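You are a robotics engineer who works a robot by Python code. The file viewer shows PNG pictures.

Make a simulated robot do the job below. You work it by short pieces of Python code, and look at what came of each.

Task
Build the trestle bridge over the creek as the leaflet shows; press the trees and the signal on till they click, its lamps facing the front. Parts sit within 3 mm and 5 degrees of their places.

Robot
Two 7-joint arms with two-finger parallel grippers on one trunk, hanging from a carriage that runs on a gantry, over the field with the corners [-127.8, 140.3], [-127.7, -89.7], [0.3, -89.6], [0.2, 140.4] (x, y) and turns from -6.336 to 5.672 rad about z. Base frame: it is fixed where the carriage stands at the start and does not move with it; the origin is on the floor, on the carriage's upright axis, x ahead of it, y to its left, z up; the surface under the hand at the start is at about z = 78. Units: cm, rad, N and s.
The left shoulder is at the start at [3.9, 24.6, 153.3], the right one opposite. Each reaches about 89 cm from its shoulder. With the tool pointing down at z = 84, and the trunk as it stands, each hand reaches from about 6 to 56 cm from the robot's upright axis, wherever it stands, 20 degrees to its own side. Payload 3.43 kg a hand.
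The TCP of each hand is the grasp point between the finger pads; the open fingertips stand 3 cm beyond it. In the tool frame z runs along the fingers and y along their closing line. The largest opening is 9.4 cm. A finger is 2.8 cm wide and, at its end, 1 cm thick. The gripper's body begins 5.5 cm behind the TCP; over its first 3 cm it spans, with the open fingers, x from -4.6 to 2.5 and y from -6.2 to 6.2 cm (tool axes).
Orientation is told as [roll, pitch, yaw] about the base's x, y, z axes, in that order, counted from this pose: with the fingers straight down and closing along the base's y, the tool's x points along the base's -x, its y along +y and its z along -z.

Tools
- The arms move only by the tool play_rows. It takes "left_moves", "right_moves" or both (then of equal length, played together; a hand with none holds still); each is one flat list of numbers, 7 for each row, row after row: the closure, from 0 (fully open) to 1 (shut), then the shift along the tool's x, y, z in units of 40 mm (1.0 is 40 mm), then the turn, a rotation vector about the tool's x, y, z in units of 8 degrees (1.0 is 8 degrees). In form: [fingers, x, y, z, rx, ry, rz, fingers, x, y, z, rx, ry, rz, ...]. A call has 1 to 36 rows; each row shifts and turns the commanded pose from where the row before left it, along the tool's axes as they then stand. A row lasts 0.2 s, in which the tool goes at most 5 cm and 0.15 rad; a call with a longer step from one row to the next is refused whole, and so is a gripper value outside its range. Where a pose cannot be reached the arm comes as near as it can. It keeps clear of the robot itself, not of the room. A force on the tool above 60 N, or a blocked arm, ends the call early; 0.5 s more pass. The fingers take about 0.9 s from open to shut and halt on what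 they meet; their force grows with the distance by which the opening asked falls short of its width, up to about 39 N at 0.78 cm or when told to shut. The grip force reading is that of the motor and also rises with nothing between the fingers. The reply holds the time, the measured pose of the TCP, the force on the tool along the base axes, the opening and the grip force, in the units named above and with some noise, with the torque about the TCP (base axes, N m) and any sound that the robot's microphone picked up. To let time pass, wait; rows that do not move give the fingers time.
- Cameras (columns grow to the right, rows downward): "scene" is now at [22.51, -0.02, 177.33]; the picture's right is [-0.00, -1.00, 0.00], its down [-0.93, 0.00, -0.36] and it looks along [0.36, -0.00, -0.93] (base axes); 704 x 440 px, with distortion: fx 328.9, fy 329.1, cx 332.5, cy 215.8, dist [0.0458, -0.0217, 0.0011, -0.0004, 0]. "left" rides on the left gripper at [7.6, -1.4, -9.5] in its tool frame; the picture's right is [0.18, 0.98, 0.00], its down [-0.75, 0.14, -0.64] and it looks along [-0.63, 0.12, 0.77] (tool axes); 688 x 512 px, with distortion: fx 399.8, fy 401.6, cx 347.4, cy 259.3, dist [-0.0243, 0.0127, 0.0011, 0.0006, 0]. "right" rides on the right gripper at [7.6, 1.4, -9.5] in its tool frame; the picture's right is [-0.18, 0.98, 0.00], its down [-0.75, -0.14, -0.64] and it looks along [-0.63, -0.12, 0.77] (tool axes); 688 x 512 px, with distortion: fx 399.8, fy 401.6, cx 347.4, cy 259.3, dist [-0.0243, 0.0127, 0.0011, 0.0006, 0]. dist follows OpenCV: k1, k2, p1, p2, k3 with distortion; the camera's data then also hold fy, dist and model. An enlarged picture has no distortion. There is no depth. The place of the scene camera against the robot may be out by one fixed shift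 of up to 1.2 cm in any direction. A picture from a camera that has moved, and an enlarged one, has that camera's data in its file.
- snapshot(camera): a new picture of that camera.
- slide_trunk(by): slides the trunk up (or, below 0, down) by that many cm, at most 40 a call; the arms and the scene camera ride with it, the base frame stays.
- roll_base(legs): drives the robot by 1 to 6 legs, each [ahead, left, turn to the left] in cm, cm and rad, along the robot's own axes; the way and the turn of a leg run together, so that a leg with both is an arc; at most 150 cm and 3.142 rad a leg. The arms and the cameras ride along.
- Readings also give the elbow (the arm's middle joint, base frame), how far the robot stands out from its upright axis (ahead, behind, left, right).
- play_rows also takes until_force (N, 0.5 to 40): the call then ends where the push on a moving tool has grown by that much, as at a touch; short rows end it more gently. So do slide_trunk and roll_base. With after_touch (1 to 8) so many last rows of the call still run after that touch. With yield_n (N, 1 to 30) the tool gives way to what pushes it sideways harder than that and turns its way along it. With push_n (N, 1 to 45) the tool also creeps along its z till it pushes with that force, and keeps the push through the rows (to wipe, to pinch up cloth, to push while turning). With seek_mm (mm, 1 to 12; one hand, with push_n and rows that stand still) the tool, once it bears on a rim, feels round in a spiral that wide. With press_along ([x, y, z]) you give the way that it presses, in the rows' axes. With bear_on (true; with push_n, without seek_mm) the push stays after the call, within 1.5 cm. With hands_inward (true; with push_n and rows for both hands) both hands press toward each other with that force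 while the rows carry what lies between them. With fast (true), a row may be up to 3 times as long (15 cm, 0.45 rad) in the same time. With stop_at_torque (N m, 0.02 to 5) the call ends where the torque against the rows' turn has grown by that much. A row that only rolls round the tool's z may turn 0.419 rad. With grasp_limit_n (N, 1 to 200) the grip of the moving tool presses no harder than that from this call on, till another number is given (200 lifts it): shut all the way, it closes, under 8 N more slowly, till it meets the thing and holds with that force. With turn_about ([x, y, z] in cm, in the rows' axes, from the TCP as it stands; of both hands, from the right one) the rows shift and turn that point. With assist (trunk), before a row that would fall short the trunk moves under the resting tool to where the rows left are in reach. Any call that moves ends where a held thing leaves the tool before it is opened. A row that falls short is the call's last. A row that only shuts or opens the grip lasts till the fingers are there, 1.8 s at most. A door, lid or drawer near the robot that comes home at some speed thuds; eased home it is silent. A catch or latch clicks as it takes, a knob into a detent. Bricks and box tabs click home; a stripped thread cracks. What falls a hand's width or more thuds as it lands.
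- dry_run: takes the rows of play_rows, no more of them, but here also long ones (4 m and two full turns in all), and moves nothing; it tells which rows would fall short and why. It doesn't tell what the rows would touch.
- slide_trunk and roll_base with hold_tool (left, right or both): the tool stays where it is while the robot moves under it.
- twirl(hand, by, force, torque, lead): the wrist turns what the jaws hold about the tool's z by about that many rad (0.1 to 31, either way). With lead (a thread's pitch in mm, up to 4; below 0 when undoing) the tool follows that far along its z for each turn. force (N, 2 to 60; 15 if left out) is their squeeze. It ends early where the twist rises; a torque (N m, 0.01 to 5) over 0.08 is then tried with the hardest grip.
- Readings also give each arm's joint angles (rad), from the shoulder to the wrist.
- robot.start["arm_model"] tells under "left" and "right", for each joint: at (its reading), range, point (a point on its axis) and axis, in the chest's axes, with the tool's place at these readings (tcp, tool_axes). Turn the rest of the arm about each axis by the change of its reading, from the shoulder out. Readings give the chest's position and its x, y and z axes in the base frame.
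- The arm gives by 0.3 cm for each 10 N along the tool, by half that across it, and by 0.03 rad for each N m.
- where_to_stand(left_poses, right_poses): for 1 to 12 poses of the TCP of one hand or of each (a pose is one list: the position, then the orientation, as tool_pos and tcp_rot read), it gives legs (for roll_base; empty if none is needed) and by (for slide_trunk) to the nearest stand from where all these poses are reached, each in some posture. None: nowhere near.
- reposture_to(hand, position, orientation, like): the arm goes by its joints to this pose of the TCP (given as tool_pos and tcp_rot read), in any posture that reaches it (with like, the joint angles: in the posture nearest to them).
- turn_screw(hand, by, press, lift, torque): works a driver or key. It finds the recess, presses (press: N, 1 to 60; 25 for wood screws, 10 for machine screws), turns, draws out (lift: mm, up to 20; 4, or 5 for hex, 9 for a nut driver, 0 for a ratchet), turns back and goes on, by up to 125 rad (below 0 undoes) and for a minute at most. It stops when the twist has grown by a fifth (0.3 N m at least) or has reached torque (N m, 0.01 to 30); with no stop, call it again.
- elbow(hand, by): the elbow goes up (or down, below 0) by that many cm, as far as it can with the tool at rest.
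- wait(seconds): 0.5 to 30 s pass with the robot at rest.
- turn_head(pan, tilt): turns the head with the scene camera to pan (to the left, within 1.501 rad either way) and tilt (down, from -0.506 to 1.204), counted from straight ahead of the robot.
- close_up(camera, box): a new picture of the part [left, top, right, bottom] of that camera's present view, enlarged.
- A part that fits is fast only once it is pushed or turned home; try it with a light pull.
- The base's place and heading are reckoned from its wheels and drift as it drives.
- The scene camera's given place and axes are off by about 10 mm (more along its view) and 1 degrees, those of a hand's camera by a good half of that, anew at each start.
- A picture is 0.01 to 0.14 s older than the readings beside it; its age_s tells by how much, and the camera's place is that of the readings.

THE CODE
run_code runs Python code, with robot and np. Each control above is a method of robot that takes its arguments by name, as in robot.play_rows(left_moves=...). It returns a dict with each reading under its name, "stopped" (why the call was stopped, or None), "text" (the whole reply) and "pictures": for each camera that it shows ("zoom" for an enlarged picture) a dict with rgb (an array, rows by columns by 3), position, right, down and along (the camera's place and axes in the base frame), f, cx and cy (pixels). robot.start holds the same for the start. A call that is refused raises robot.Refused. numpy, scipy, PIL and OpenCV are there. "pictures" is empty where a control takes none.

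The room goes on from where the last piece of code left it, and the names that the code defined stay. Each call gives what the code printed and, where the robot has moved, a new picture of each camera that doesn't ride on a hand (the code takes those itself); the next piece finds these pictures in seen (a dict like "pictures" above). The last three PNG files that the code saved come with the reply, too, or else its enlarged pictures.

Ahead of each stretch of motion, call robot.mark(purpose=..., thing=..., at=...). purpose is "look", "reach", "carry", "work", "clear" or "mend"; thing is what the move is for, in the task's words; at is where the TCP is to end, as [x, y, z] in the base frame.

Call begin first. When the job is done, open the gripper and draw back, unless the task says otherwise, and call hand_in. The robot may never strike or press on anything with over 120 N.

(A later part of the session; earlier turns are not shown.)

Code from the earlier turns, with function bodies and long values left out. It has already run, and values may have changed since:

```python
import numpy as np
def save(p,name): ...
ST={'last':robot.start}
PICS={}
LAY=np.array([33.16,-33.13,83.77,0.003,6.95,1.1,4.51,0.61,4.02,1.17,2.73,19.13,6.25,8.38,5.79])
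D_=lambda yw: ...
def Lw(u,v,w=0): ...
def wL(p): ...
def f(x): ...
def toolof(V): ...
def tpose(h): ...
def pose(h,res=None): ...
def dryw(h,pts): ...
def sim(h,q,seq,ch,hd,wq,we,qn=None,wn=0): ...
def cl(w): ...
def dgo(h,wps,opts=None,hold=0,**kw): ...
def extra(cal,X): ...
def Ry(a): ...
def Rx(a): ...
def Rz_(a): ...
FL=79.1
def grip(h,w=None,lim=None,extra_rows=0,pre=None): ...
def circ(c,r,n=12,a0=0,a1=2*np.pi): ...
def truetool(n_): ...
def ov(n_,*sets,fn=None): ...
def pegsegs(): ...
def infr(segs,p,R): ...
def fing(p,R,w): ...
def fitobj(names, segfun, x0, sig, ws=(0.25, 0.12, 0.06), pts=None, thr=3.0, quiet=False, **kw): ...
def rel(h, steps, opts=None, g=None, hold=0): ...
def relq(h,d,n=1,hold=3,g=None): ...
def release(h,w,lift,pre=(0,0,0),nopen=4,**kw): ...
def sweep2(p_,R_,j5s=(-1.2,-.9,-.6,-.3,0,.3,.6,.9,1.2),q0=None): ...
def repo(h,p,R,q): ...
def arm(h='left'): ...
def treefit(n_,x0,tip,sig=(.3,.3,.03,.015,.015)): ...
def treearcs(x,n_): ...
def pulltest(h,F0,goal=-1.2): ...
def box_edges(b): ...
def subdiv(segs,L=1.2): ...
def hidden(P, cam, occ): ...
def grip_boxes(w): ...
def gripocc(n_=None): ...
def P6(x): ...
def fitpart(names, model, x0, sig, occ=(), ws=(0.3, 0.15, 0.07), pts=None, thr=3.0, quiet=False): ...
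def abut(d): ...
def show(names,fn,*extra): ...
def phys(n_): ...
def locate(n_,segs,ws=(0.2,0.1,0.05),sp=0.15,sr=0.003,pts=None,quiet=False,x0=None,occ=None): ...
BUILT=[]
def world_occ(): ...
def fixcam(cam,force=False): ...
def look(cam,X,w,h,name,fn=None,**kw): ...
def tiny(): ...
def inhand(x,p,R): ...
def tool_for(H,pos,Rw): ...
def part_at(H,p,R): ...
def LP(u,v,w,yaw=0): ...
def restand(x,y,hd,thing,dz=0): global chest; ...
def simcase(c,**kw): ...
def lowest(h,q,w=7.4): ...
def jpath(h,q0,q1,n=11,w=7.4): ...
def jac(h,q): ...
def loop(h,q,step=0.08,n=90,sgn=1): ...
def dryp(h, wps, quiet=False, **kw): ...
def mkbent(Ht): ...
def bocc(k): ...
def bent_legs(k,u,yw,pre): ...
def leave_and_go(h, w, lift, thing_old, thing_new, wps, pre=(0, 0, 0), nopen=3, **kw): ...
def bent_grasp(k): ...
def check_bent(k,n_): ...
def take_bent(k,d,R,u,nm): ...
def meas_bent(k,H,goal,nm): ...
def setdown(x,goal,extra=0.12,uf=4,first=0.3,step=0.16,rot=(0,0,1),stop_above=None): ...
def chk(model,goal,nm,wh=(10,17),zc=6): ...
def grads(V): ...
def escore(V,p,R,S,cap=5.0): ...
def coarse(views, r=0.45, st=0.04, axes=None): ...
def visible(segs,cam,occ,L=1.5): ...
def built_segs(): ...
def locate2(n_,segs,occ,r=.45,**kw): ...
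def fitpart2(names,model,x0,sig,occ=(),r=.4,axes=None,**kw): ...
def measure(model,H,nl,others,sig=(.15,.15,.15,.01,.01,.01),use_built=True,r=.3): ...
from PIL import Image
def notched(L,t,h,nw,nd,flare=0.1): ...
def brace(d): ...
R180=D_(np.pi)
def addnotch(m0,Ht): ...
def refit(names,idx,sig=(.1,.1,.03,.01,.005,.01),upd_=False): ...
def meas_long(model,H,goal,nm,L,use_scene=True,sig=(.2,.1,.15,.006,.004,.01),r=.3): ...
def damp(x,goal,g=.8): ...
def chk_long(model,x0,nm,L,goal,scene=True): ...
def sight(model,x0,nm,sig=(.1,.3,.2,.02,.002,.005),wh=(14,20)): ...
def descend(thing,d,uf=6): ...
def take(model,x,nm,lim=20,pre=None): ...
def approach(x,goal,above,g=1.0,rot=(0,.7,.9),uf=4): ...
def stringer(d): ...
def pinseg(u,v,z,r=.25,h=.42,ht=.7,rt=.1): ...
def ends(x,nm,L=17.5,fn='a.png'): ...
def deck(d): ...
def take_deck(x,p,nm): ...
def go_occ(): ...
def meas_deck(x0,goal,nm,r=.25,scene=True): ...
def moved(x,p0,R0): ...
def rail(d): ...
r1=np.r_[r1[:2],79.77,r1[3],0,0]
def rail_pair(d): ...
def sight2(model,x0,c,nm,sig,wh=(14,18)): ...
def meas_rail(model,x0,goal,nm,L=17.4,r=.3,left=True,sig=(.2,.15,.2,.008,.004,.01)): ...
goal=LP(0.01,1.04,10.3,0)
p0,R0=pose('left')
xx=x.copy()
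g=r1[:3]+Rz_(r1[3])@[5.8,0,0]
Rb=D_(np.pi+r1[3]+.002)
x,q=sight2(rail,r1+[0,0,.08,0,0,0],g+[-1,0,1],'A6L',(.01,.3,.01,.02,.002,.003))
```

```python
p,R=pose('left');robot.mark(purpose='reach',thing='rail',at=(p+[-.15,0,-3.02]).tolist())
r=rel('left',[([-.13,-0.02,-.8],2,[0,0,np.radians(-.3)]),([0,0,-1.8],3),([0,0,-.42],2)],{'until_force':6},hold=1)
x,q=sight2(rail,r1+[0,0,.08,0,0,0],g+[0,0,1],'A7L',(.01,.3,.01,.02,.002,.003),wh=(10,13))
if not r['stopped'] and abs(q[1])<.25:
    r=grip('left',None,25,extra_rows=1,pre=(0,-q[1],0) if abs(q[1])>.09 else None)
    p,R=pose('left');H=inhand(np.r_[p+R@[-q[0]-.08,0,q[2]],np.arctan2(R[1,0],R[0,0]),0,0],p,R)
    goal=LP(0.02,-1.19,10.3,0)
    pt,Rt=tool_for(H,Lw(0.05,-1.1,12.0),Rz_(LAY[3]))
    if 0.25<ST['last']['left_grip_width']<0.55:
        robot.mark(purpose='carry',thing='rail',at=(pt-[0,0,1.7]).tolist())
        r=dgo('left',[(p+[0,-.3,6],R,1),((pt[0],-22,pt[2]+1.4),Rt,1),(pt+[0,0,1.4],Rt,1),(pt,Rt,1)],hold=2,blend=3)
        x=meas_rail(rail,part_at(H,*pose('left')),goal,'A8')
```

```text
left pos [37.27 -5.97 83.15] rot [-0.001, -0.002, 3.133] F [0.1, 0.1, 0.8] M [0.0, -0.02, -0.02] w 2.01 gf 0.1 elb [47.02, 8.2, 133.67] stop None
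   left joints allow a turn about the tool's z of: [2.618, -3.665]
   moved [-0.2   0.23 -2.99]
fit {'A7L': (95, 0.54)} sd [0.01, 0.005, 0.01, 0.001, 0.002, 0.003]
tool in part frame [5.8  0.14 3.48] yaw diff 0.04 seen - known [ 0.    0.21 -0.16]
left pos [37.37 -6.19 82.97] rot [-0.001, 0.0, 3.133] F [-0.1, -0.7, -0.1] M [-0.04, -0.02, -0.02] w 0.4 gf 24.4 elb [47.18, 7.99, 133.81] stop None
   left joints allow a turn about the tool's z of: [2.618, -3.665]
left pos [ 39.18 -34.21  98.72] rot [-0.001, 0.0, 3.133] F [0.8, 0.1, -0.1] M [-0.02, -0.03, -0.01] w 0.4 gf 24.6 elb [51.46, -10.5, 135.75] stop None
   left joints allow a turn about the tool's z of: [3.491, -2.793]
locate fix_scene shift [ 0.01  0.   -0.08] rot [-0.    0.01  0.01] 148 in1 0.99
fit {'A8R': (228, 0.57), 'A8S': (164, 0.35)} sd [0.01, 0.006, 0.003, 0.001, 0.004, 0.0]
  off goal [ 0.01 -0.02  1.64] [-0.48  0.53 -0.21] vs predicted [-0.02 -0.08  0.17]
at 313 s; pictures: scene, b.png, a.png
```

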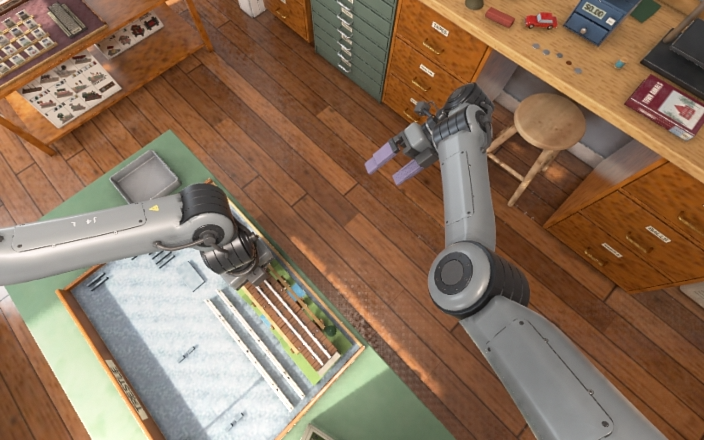

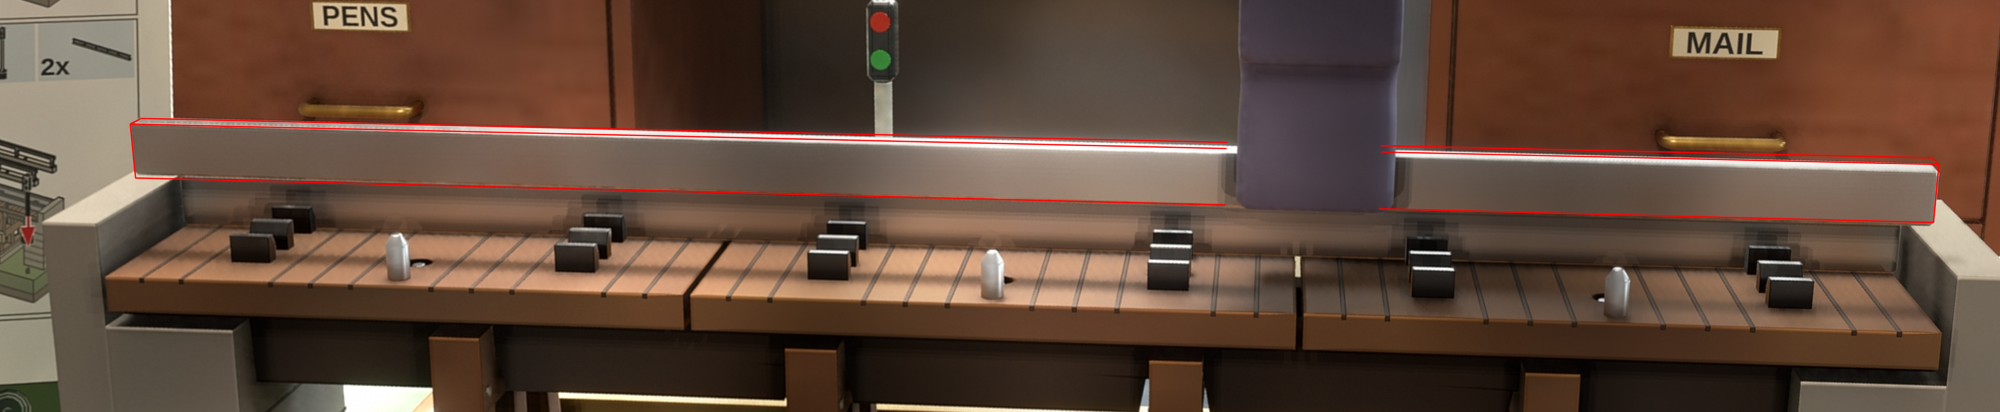

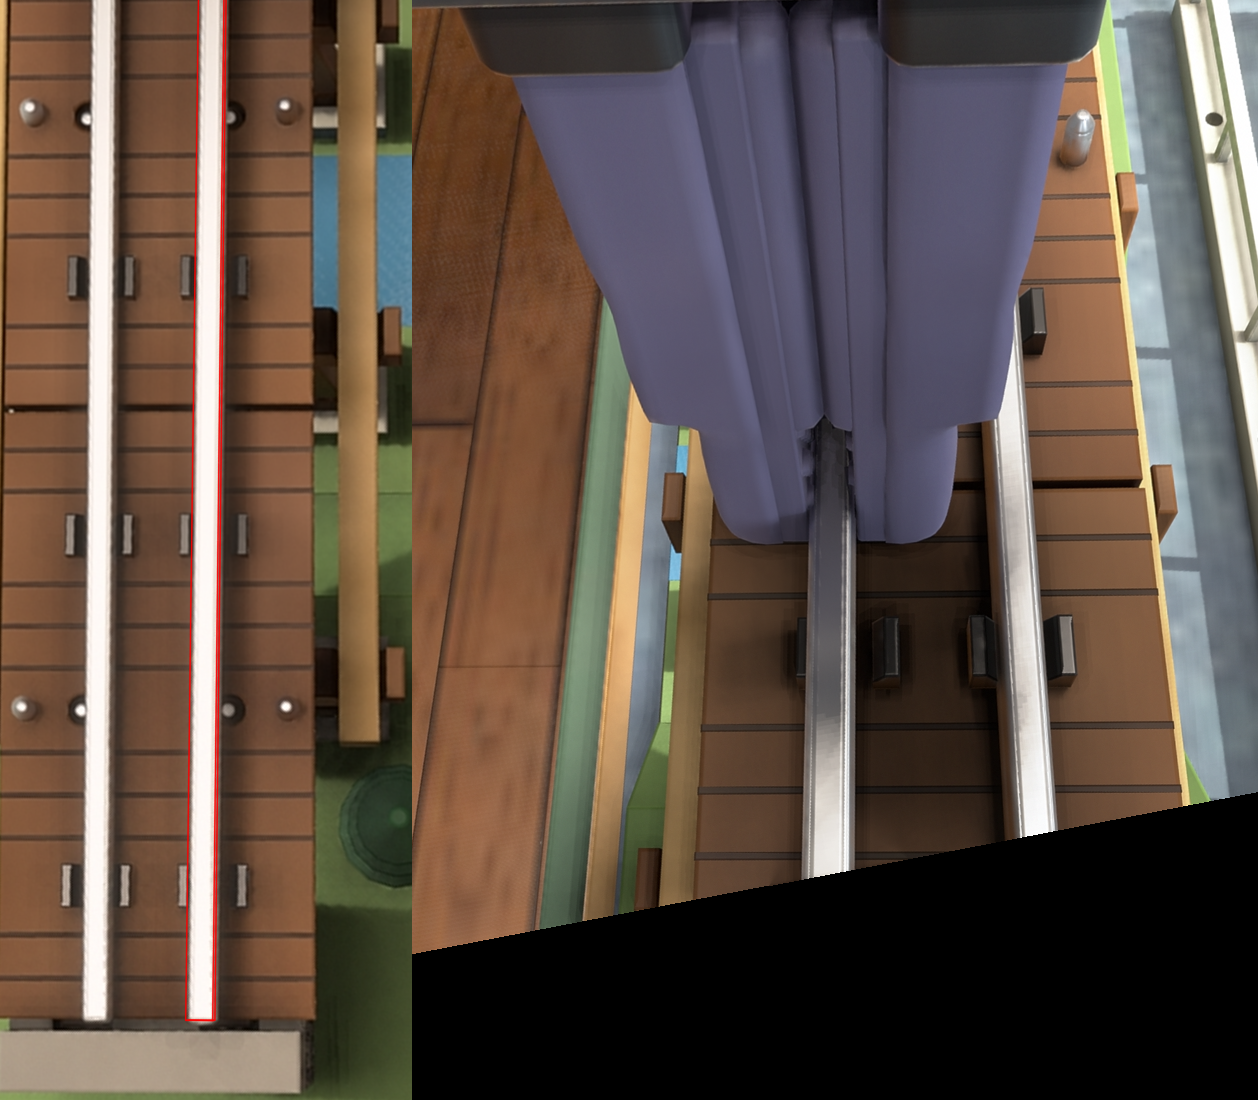

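```python
p0,R0=pose('left');r=approach(x,goal,1.12,g=.9,rot=(0,0,.55))
x=meas_rail(rail,moved(x,p0,R0),goal,'A9',r=.2)
```

```text
correct [-0.01  0.04] down 0.52 turn [-0.    0.    0.26]
left pos [ 39.09 -34.16  98.2 ] rot [0.001, -0.002, -3.141] F [-0.1, 1.0, -1.0] M [0.01, -0.02, 0.0] w 0.4 gf 24.4 elb [51.36, -10.42, 135.28] stop None
   left joints allow a turn about the tool's z of: [3.491, -2.793]
   moved [-0.08  0.06 -0.32]
locate fix_scene shift [ 0.    0.   -0.04] rot [-0.  0. -0.] 142 in1 0.99
fit {'A9R': (263, 0.59), 'A9S': (158, 0.72)} sd [0.009, 0.005, 0.003, 0.0, 0.003, 0.0]
  off goal [-0.11 -0.02  1.27] [ 0.03  1.67 -0.07] vs predicted [-0.05 -0.01 -0.04]
at 314 s; pictures: scene, b.png, a.png
```

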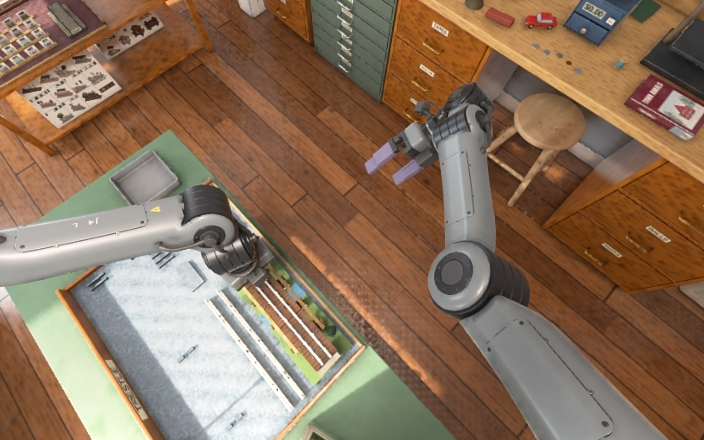

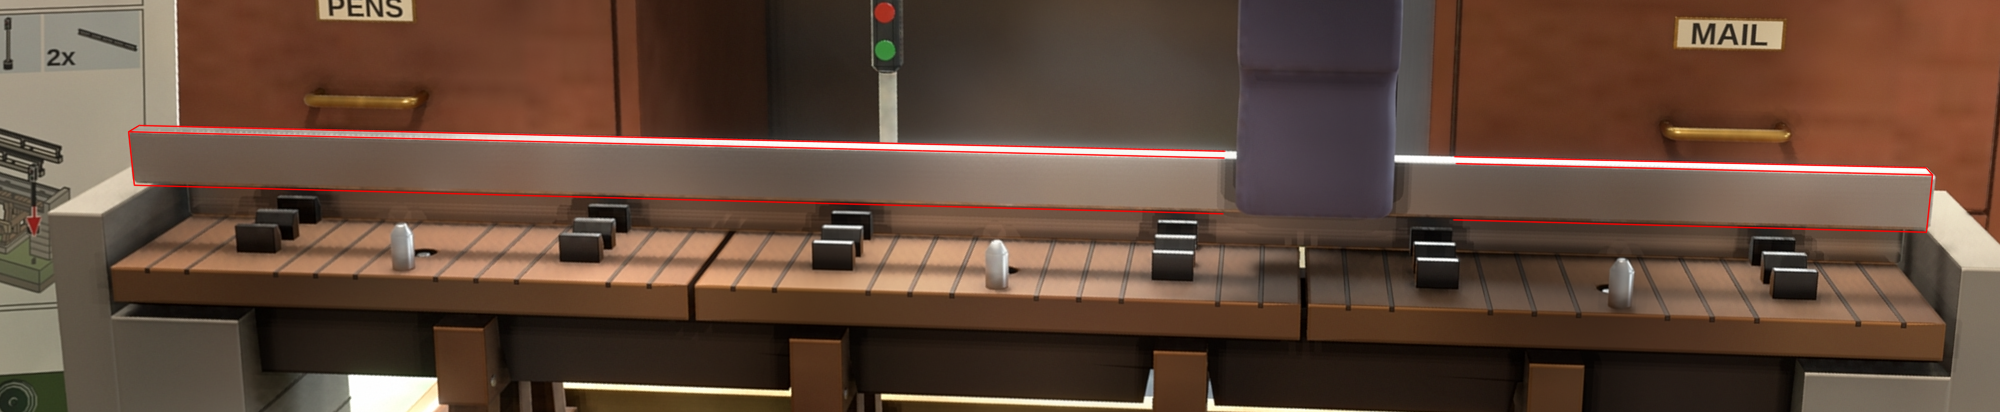

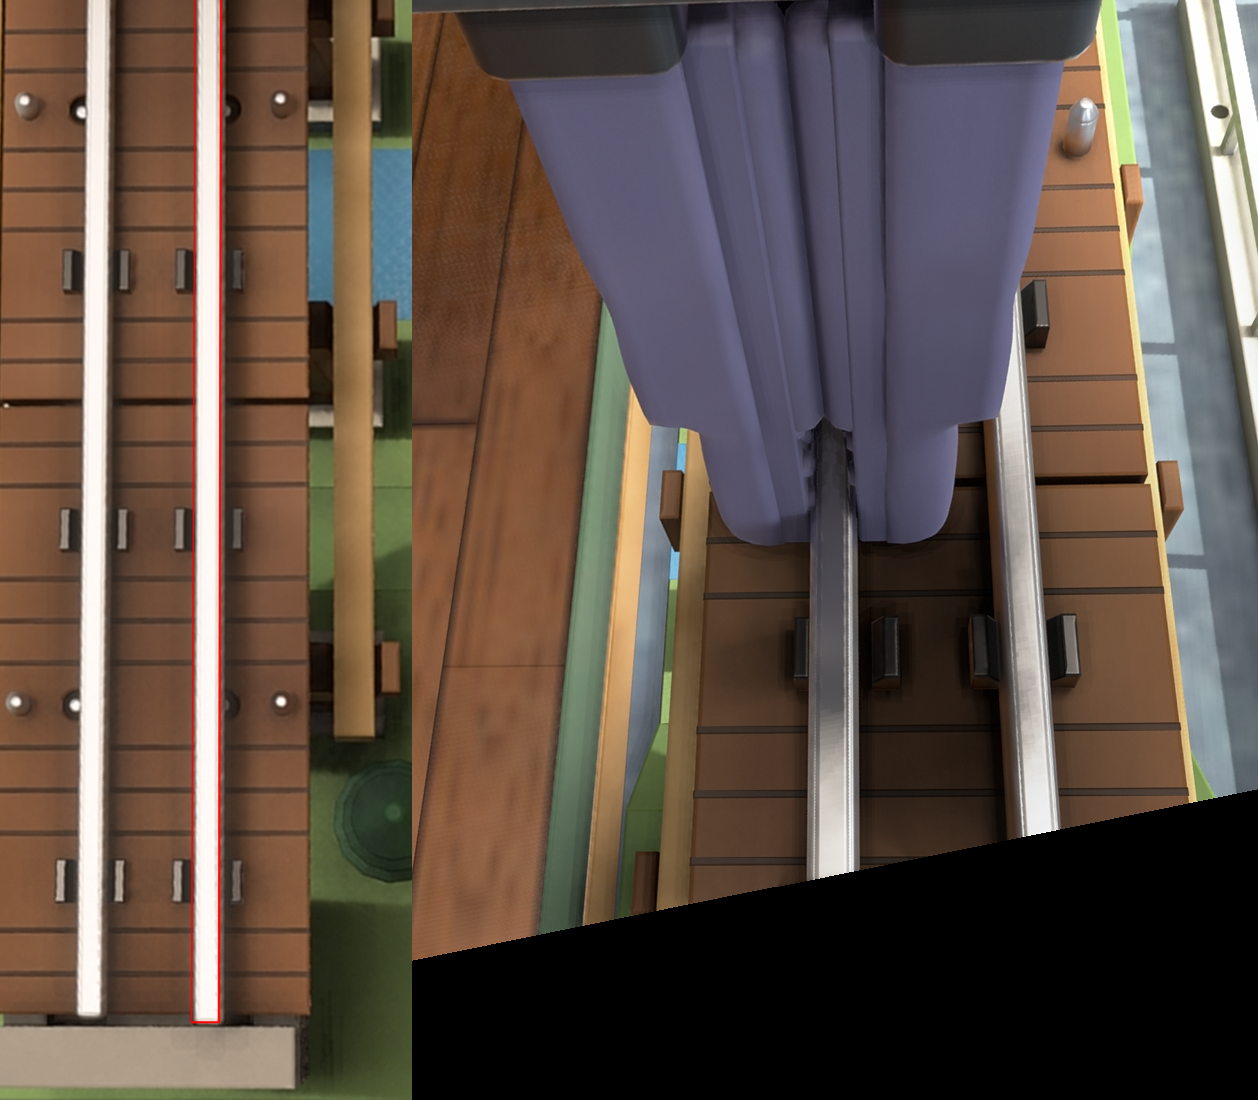

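```python
xx=x.copy();xx[4]=0;r=rel('left',[([0.11,0.02,-0.12],2),([0,0,-1.25],8)],{'until_force':3.5},hold=1)
x=meas_rail(rail,np.r_[goal[:3],xx[3:]],goal,'A10',r=.15);xr2=x.copy()
look('right',[2,-12,92],26,30,'Rleaf',px=1500);save(PICS['Rleaf'],'c.png')
```

```text
left pos [ 39.34 -34.19  97.1 ] rot [0.001, -0.002, -3.142] F [-0.8, 0.2, 0.7] M [-0.01, 0.01, -0.01] w 0.4 gf 24.4 elb [50.73, -10.85, 135.14] stop stopped in row 11 (left hand): the force on the tool changed by as much as was asked; the commanded pose now lies on the row's line, as far along as the tool got
   left joints allow a turn about the tool's z of: [3.491, -2.793] | stopped in row 11 (left hand): the force on the tool changed by as much as was asked; the commanded pose now lies on the row's line, as far along as the tool got
   moved [ 0.24  0.01 -1.33]
locate fix_scene shift [-0.01 -0.    0.07] rot [ 0.   -0.01 -0.01] 154 in1 0.92
fit {'A10R': (180, 0.85), 'A10S': (116, 0.48)} sd [0.008, 0.007, 0.003, 0.001, 0.004, 0.0]
  off goal [ 0.03 -0.1  -0.03] [-0.22  0.42 -0.05] vs predicted [ 0.03 -0.1  -0.03]
at 317 s; pictures: scene, b.png, a.png, c.png
```

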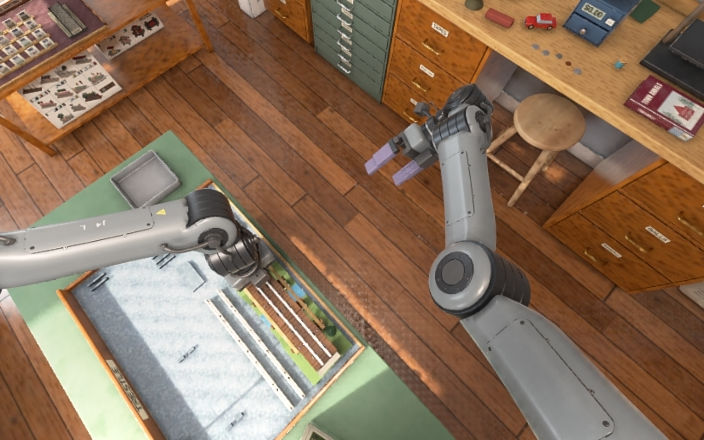

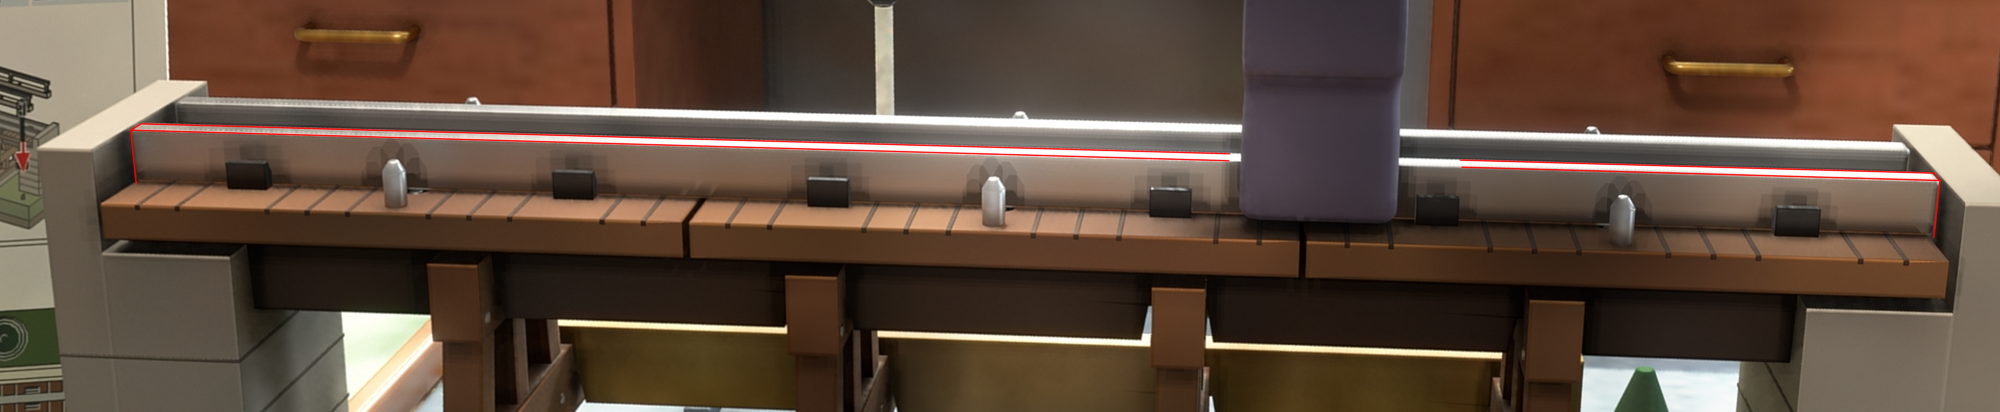

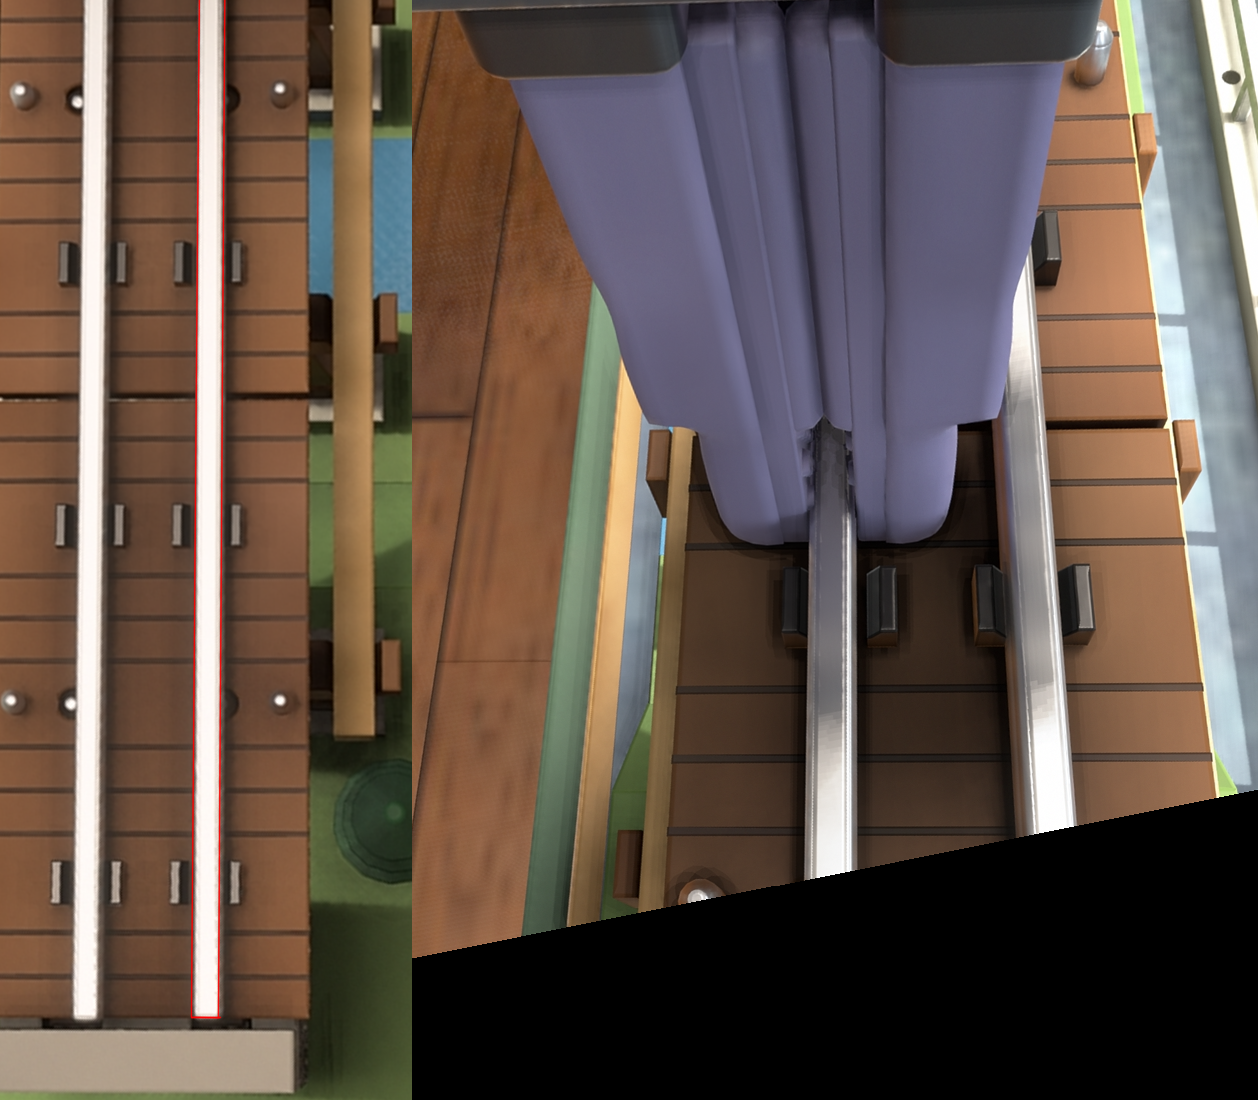

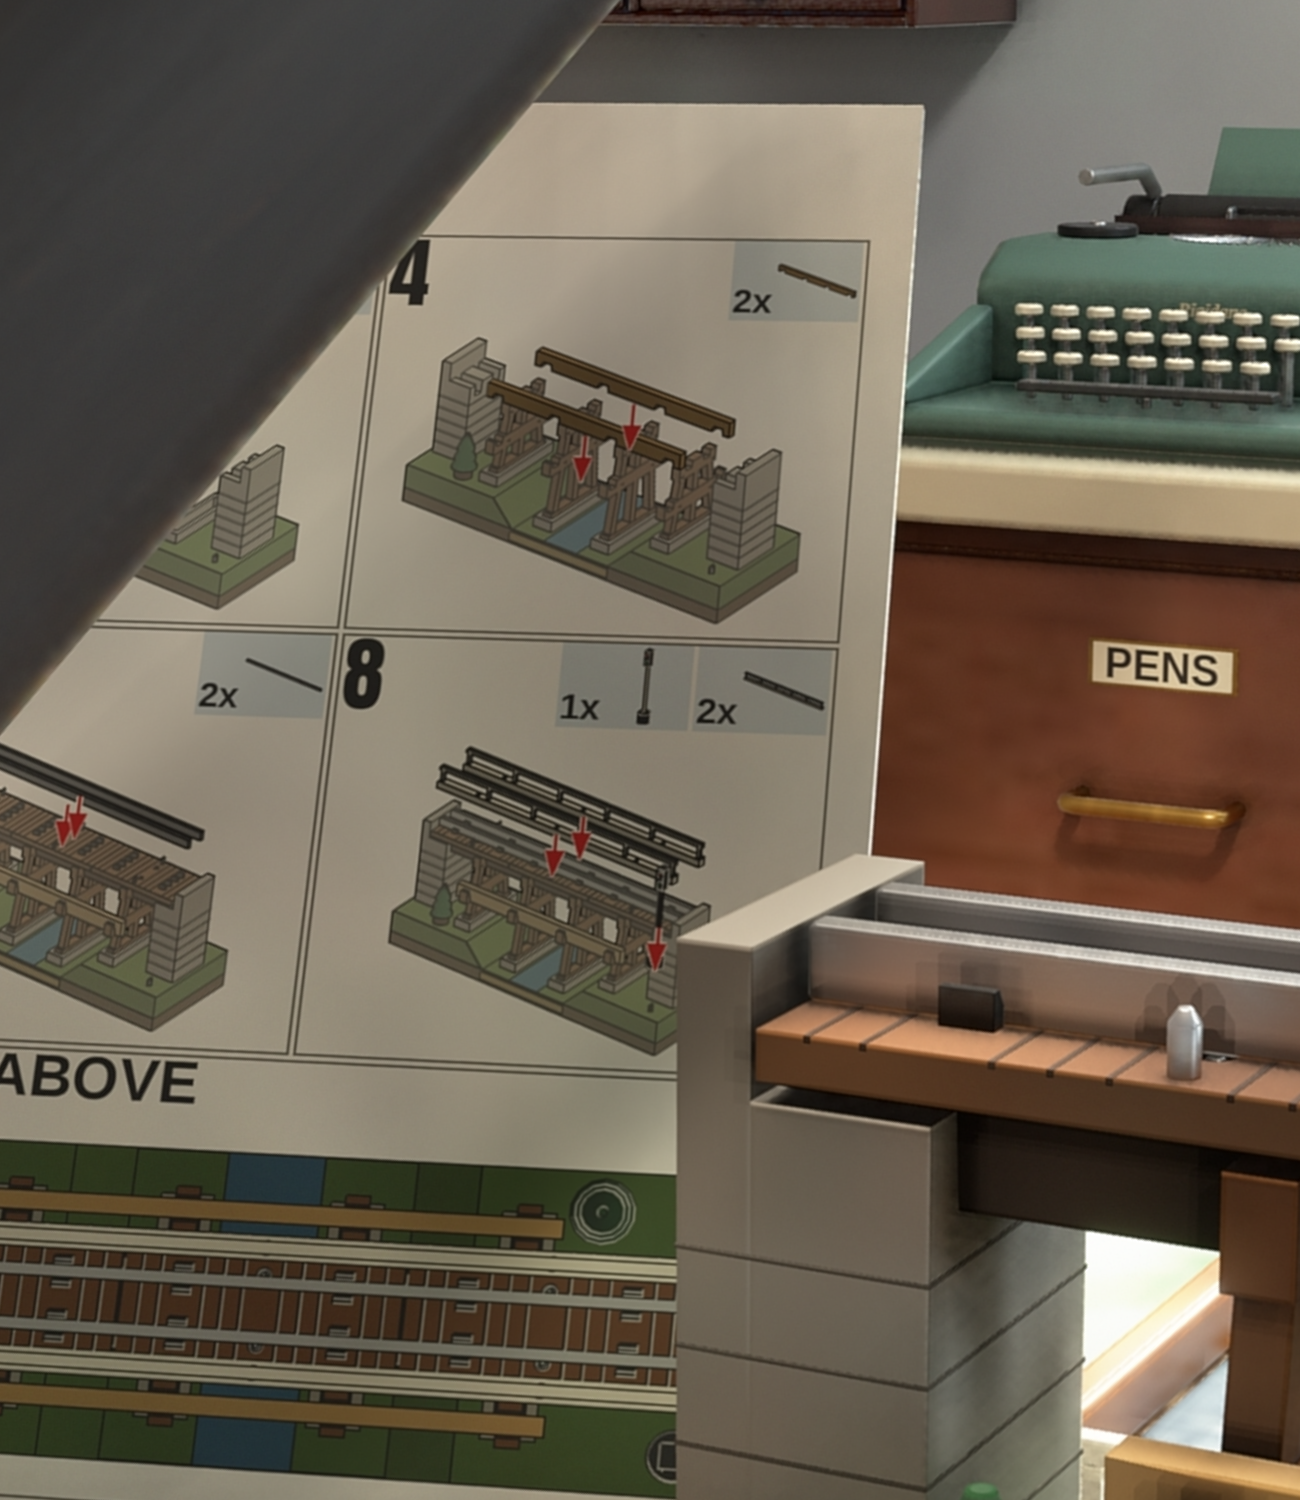

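```python
refit(['A10R','A10S'],range(10,len(BUILT)))
r=rel('left',[([-0.02,0.15,0.0],2,[0,0,np.radians(.1)])],hold=2)
x=meas_rail(rail,xr2+[0,.15,0,0,0,0],goal,'A11',r=.15);xr2=x.copy();print(wL(x[:3]))
refit(['A11R','A11S'],range(10,len(BUILT)),upd_=True)
```

```text
10 [-11.63  -0.1    9.6 ] [ 0.08 -0.11  0.04] top [-11.63  -0.1   10.88]
11 [-0.01 -0.12  9.61] [ 0.01 -0.11 -0.01] top [-0.01 -0.12 10.89]
12 [11.62 -0.11  9.6 ] [ 0.12 -0.08  0.12] top [11.63 -0.11 10.88]
13 [ 0.01  0.97 10.26] [-0.08  1.37 -0.  ] top [ 0.01  0.95 11.37]
left pos [ 39.4  -34.07  97.05] rot [0.001, -0.002, -3.141] F [-0.3, 0.6, 0.6] M [0.02, -0.02, 0.0] w 0.4 gf 23.8 elb [51.42, -10.37, 134.97] stop None
   left joints allow a turn about the tool's z of: [3.491, -2.793]
   moved [-0.07  0.1  -0.  ]
locate fix_scene shift [-0.01 -0.    0.04] rot [-0.   -0.01  0.01] 165 in1 0.88
fit {'A11R': (180, 0.88), 'A11S': (116, 0.49)} sd [0.009, 0.007, 0.003, 0.001, 0.004, 0.0]
  off goal [ 0.04  0.05 -0.03] [-0.08  0.82 -0.04] vs predicted [ 0.01  0.01 -0.01]
[ 0.06 -1.14 10.27]
10 [-11.62  -0.11   9.61] [-0.09 -0.03 -0.01] top [-11.62  -0.11  10.89]
11 [-0.01 -0.11  9.61] [ 0.04  0.   -0.01] top [-0.01 -0.11 10.89]
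12 [11.62 -0.1   9.6 ] [ 0.08 -0.03  0.08] top [11.62 -0.1  10.88]
13 [ 0.01  0.99 10.25] [0.2  1.38 0.06] top [ 0.01  0.96 11.36]
at 318 s; pictures: scene, b.png, a.png
```

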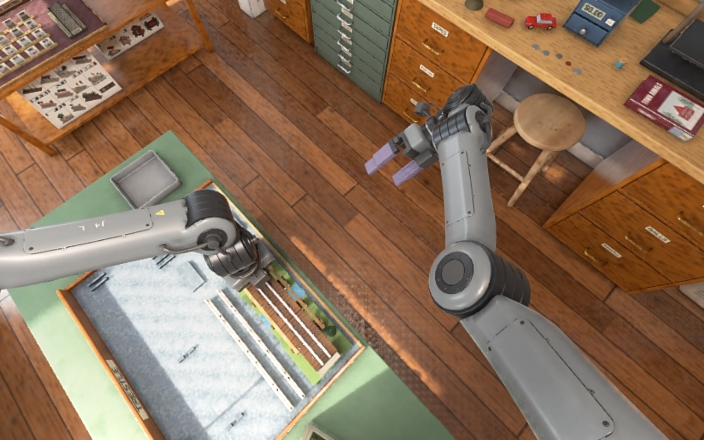

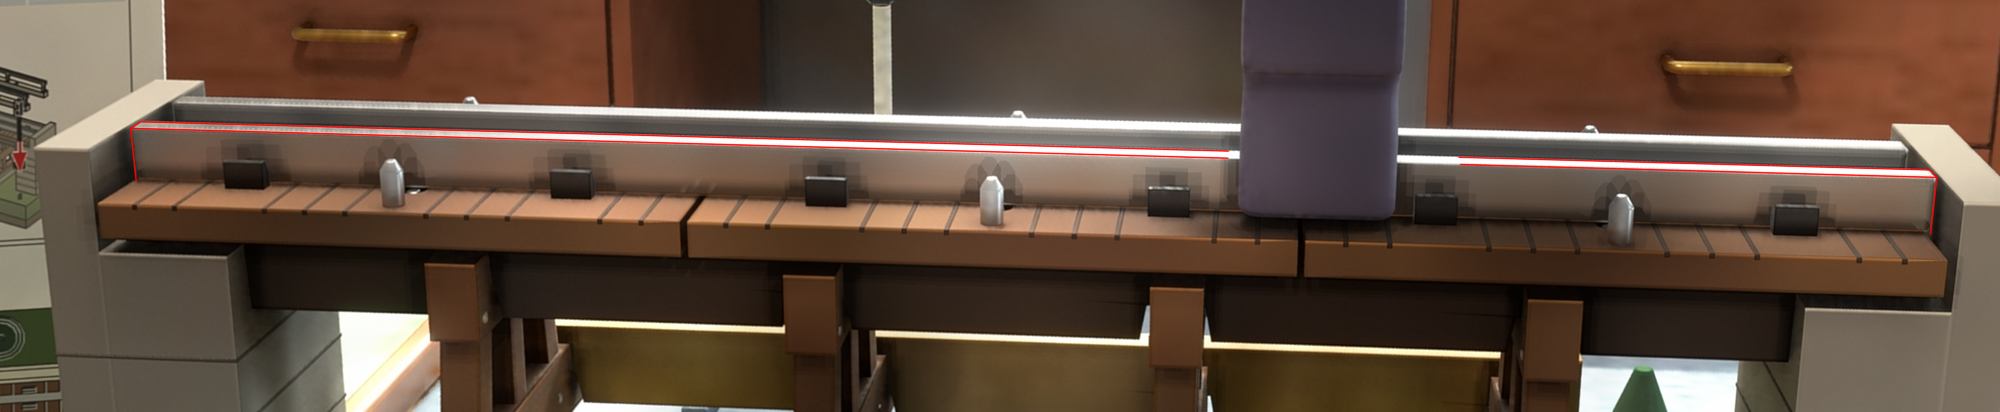

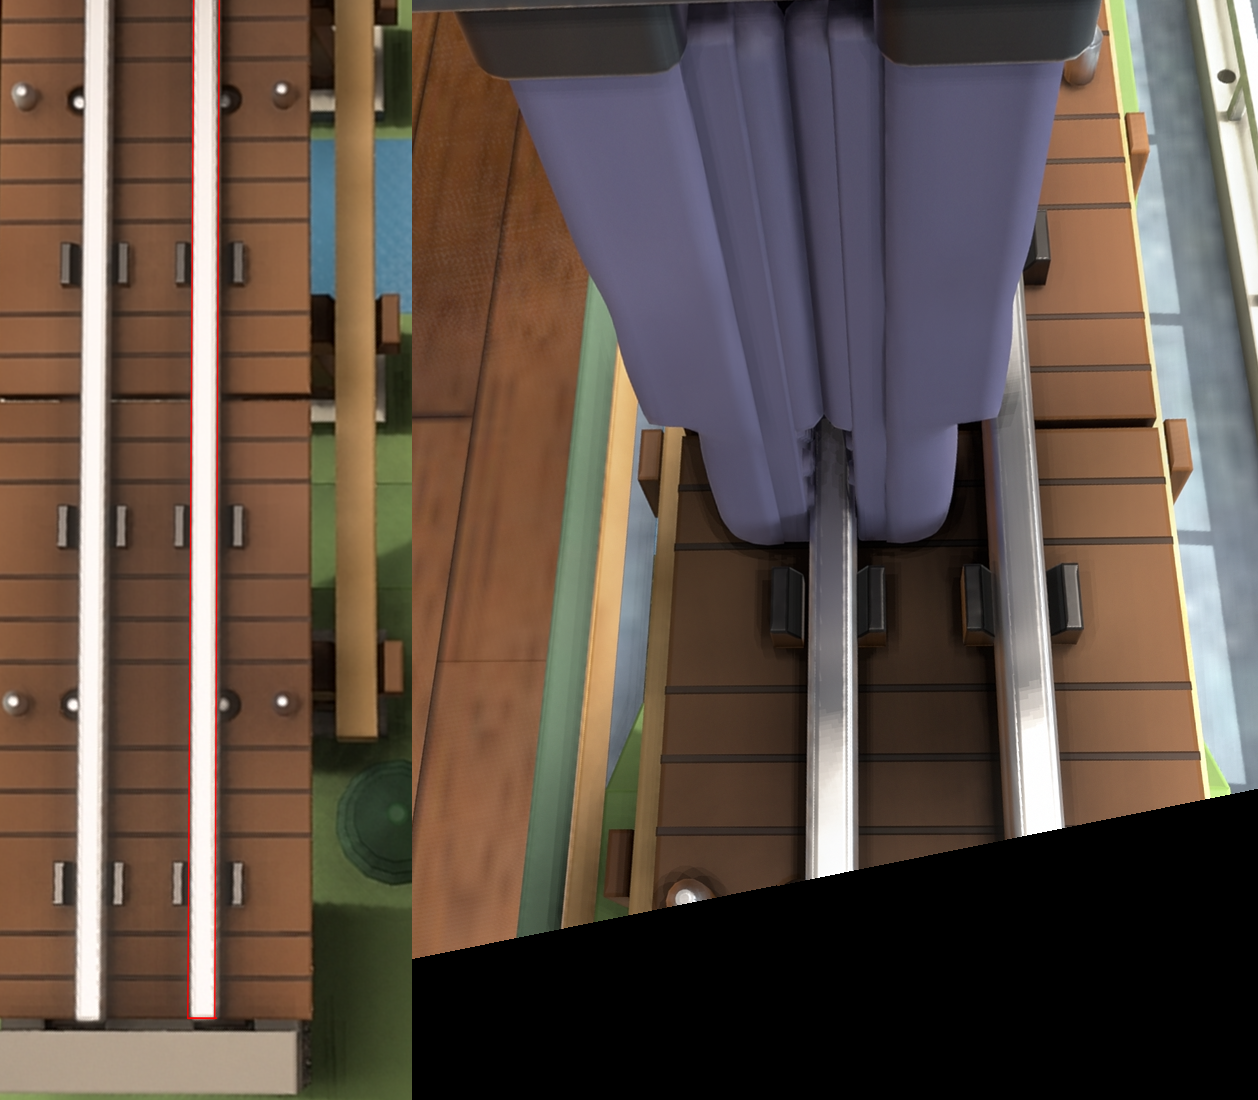

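```python
BUILT.append((np.r_[wL(xr2[:3])[:2],10.3,xr2[3]-LAY[3],0,0],rail))
RGD=[17.2,.5,.8,.25,2.4,2.9,.2,6.72,.3]
def railing(d):
    L,bw,bh,hw,h0,h1,pw,ps,r=d if len(d) else RGD
    bx=[(-L,L,-bw,bw,0,bh),(-L,L,-hw,hw,h0,h1)];ed=box_edges(bx[0])+box_edges(bx[1])
    for k in range(6):
        u=(k-2.5)*ps;bx.append((u-pw,u+pw,-pw,pw,bh,h0));ed+=[([u+a*pw,b*pw,bh],[u+a*pw,b*pw,h0]) for a in(-1,1) for b in(-1,1)]
    for u in(-11.6,0,11.6):ed+=circ([u,0,bh],r,8)
    return ed,bx
nm=['SLP','RLP','M0','S4']
oc=[(np.zeros(3),np.eye(3),[(14,48.5,-23.3,-22.7,81.5,82),(14,48.5,-23.5,-22.5,FL,79.9)],0)]
sg=[.2,.2,.02,.02,.002,.003]
g1=fitpart(nm,railing,[31.25,-19.33,FL,-0.004,0,0]+RGD,sg+[.1,.1,.2,.05,.1,.1,.05,.05,.05],ws=(.15,.1,.05),occ=oc+world_occ()[:2]);print(g1)
g2=fitpart(nm,railing,[31.25,-22.92,FL,-0.004,0,0]+list(g1[6:]),sg+[.1,.1,.2,.05,.1,.1,.05,.05,.05],ws=(.15,.1,.05),occ=world_occ()[:2]);print(g2)
S_=np.concatenate([infr(railing(q[6:])[0],*P6(q)) for q in (g1,g2)])
ov('RLP',S_,fn='a.png');Image.fromarray(np.hstack([ov('T4L',S_)[150:850,700:1083],ov('D1L',S_)[0:700,200:600],ov('D4L',S_)[450:1150,900:1300]])).resize((1774,1050),Image.BICUBIC).save('b.png')
```

```text
fit {'SLP': (514, 0.87), 'RLP': (384, 0.94), 'M0': (311, 0.63), 'S4': (506, 0.85)} sd [0.005, 0.004, 0.006, 0.0, 0.001, 0.0, 0.009, 0.004, 0.007, 0.002, 0.007, 0.006, 0.006, 0.004, 0.008]
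[ 31.24 -19.34  79.11  -0.    -0.    -0.    17.2    0.48   0.96   0.24   2.51   2.99   0.22   6.67   0.29]
fit {'SLP': (508, 0.95), 'RLP': (269, 0.96), 'M0': (321, 0.69), 'S4': (508, 0.95)} sd [0.004, 0.003, 0.012, 0.0, 0.001, 0.0, 0.01, 0.003, 0.012, 0.002, 0.013, 0.013, 0.005, 0.004, 0.007]
[ 31.23 -22.94  79.07  -0.    -0.    -0.    17.19   0.51   1.05   0.25   2.57   3.03   0.22   6.7    0.3 ]
at 318 s; pictures: a.png, b.png
```

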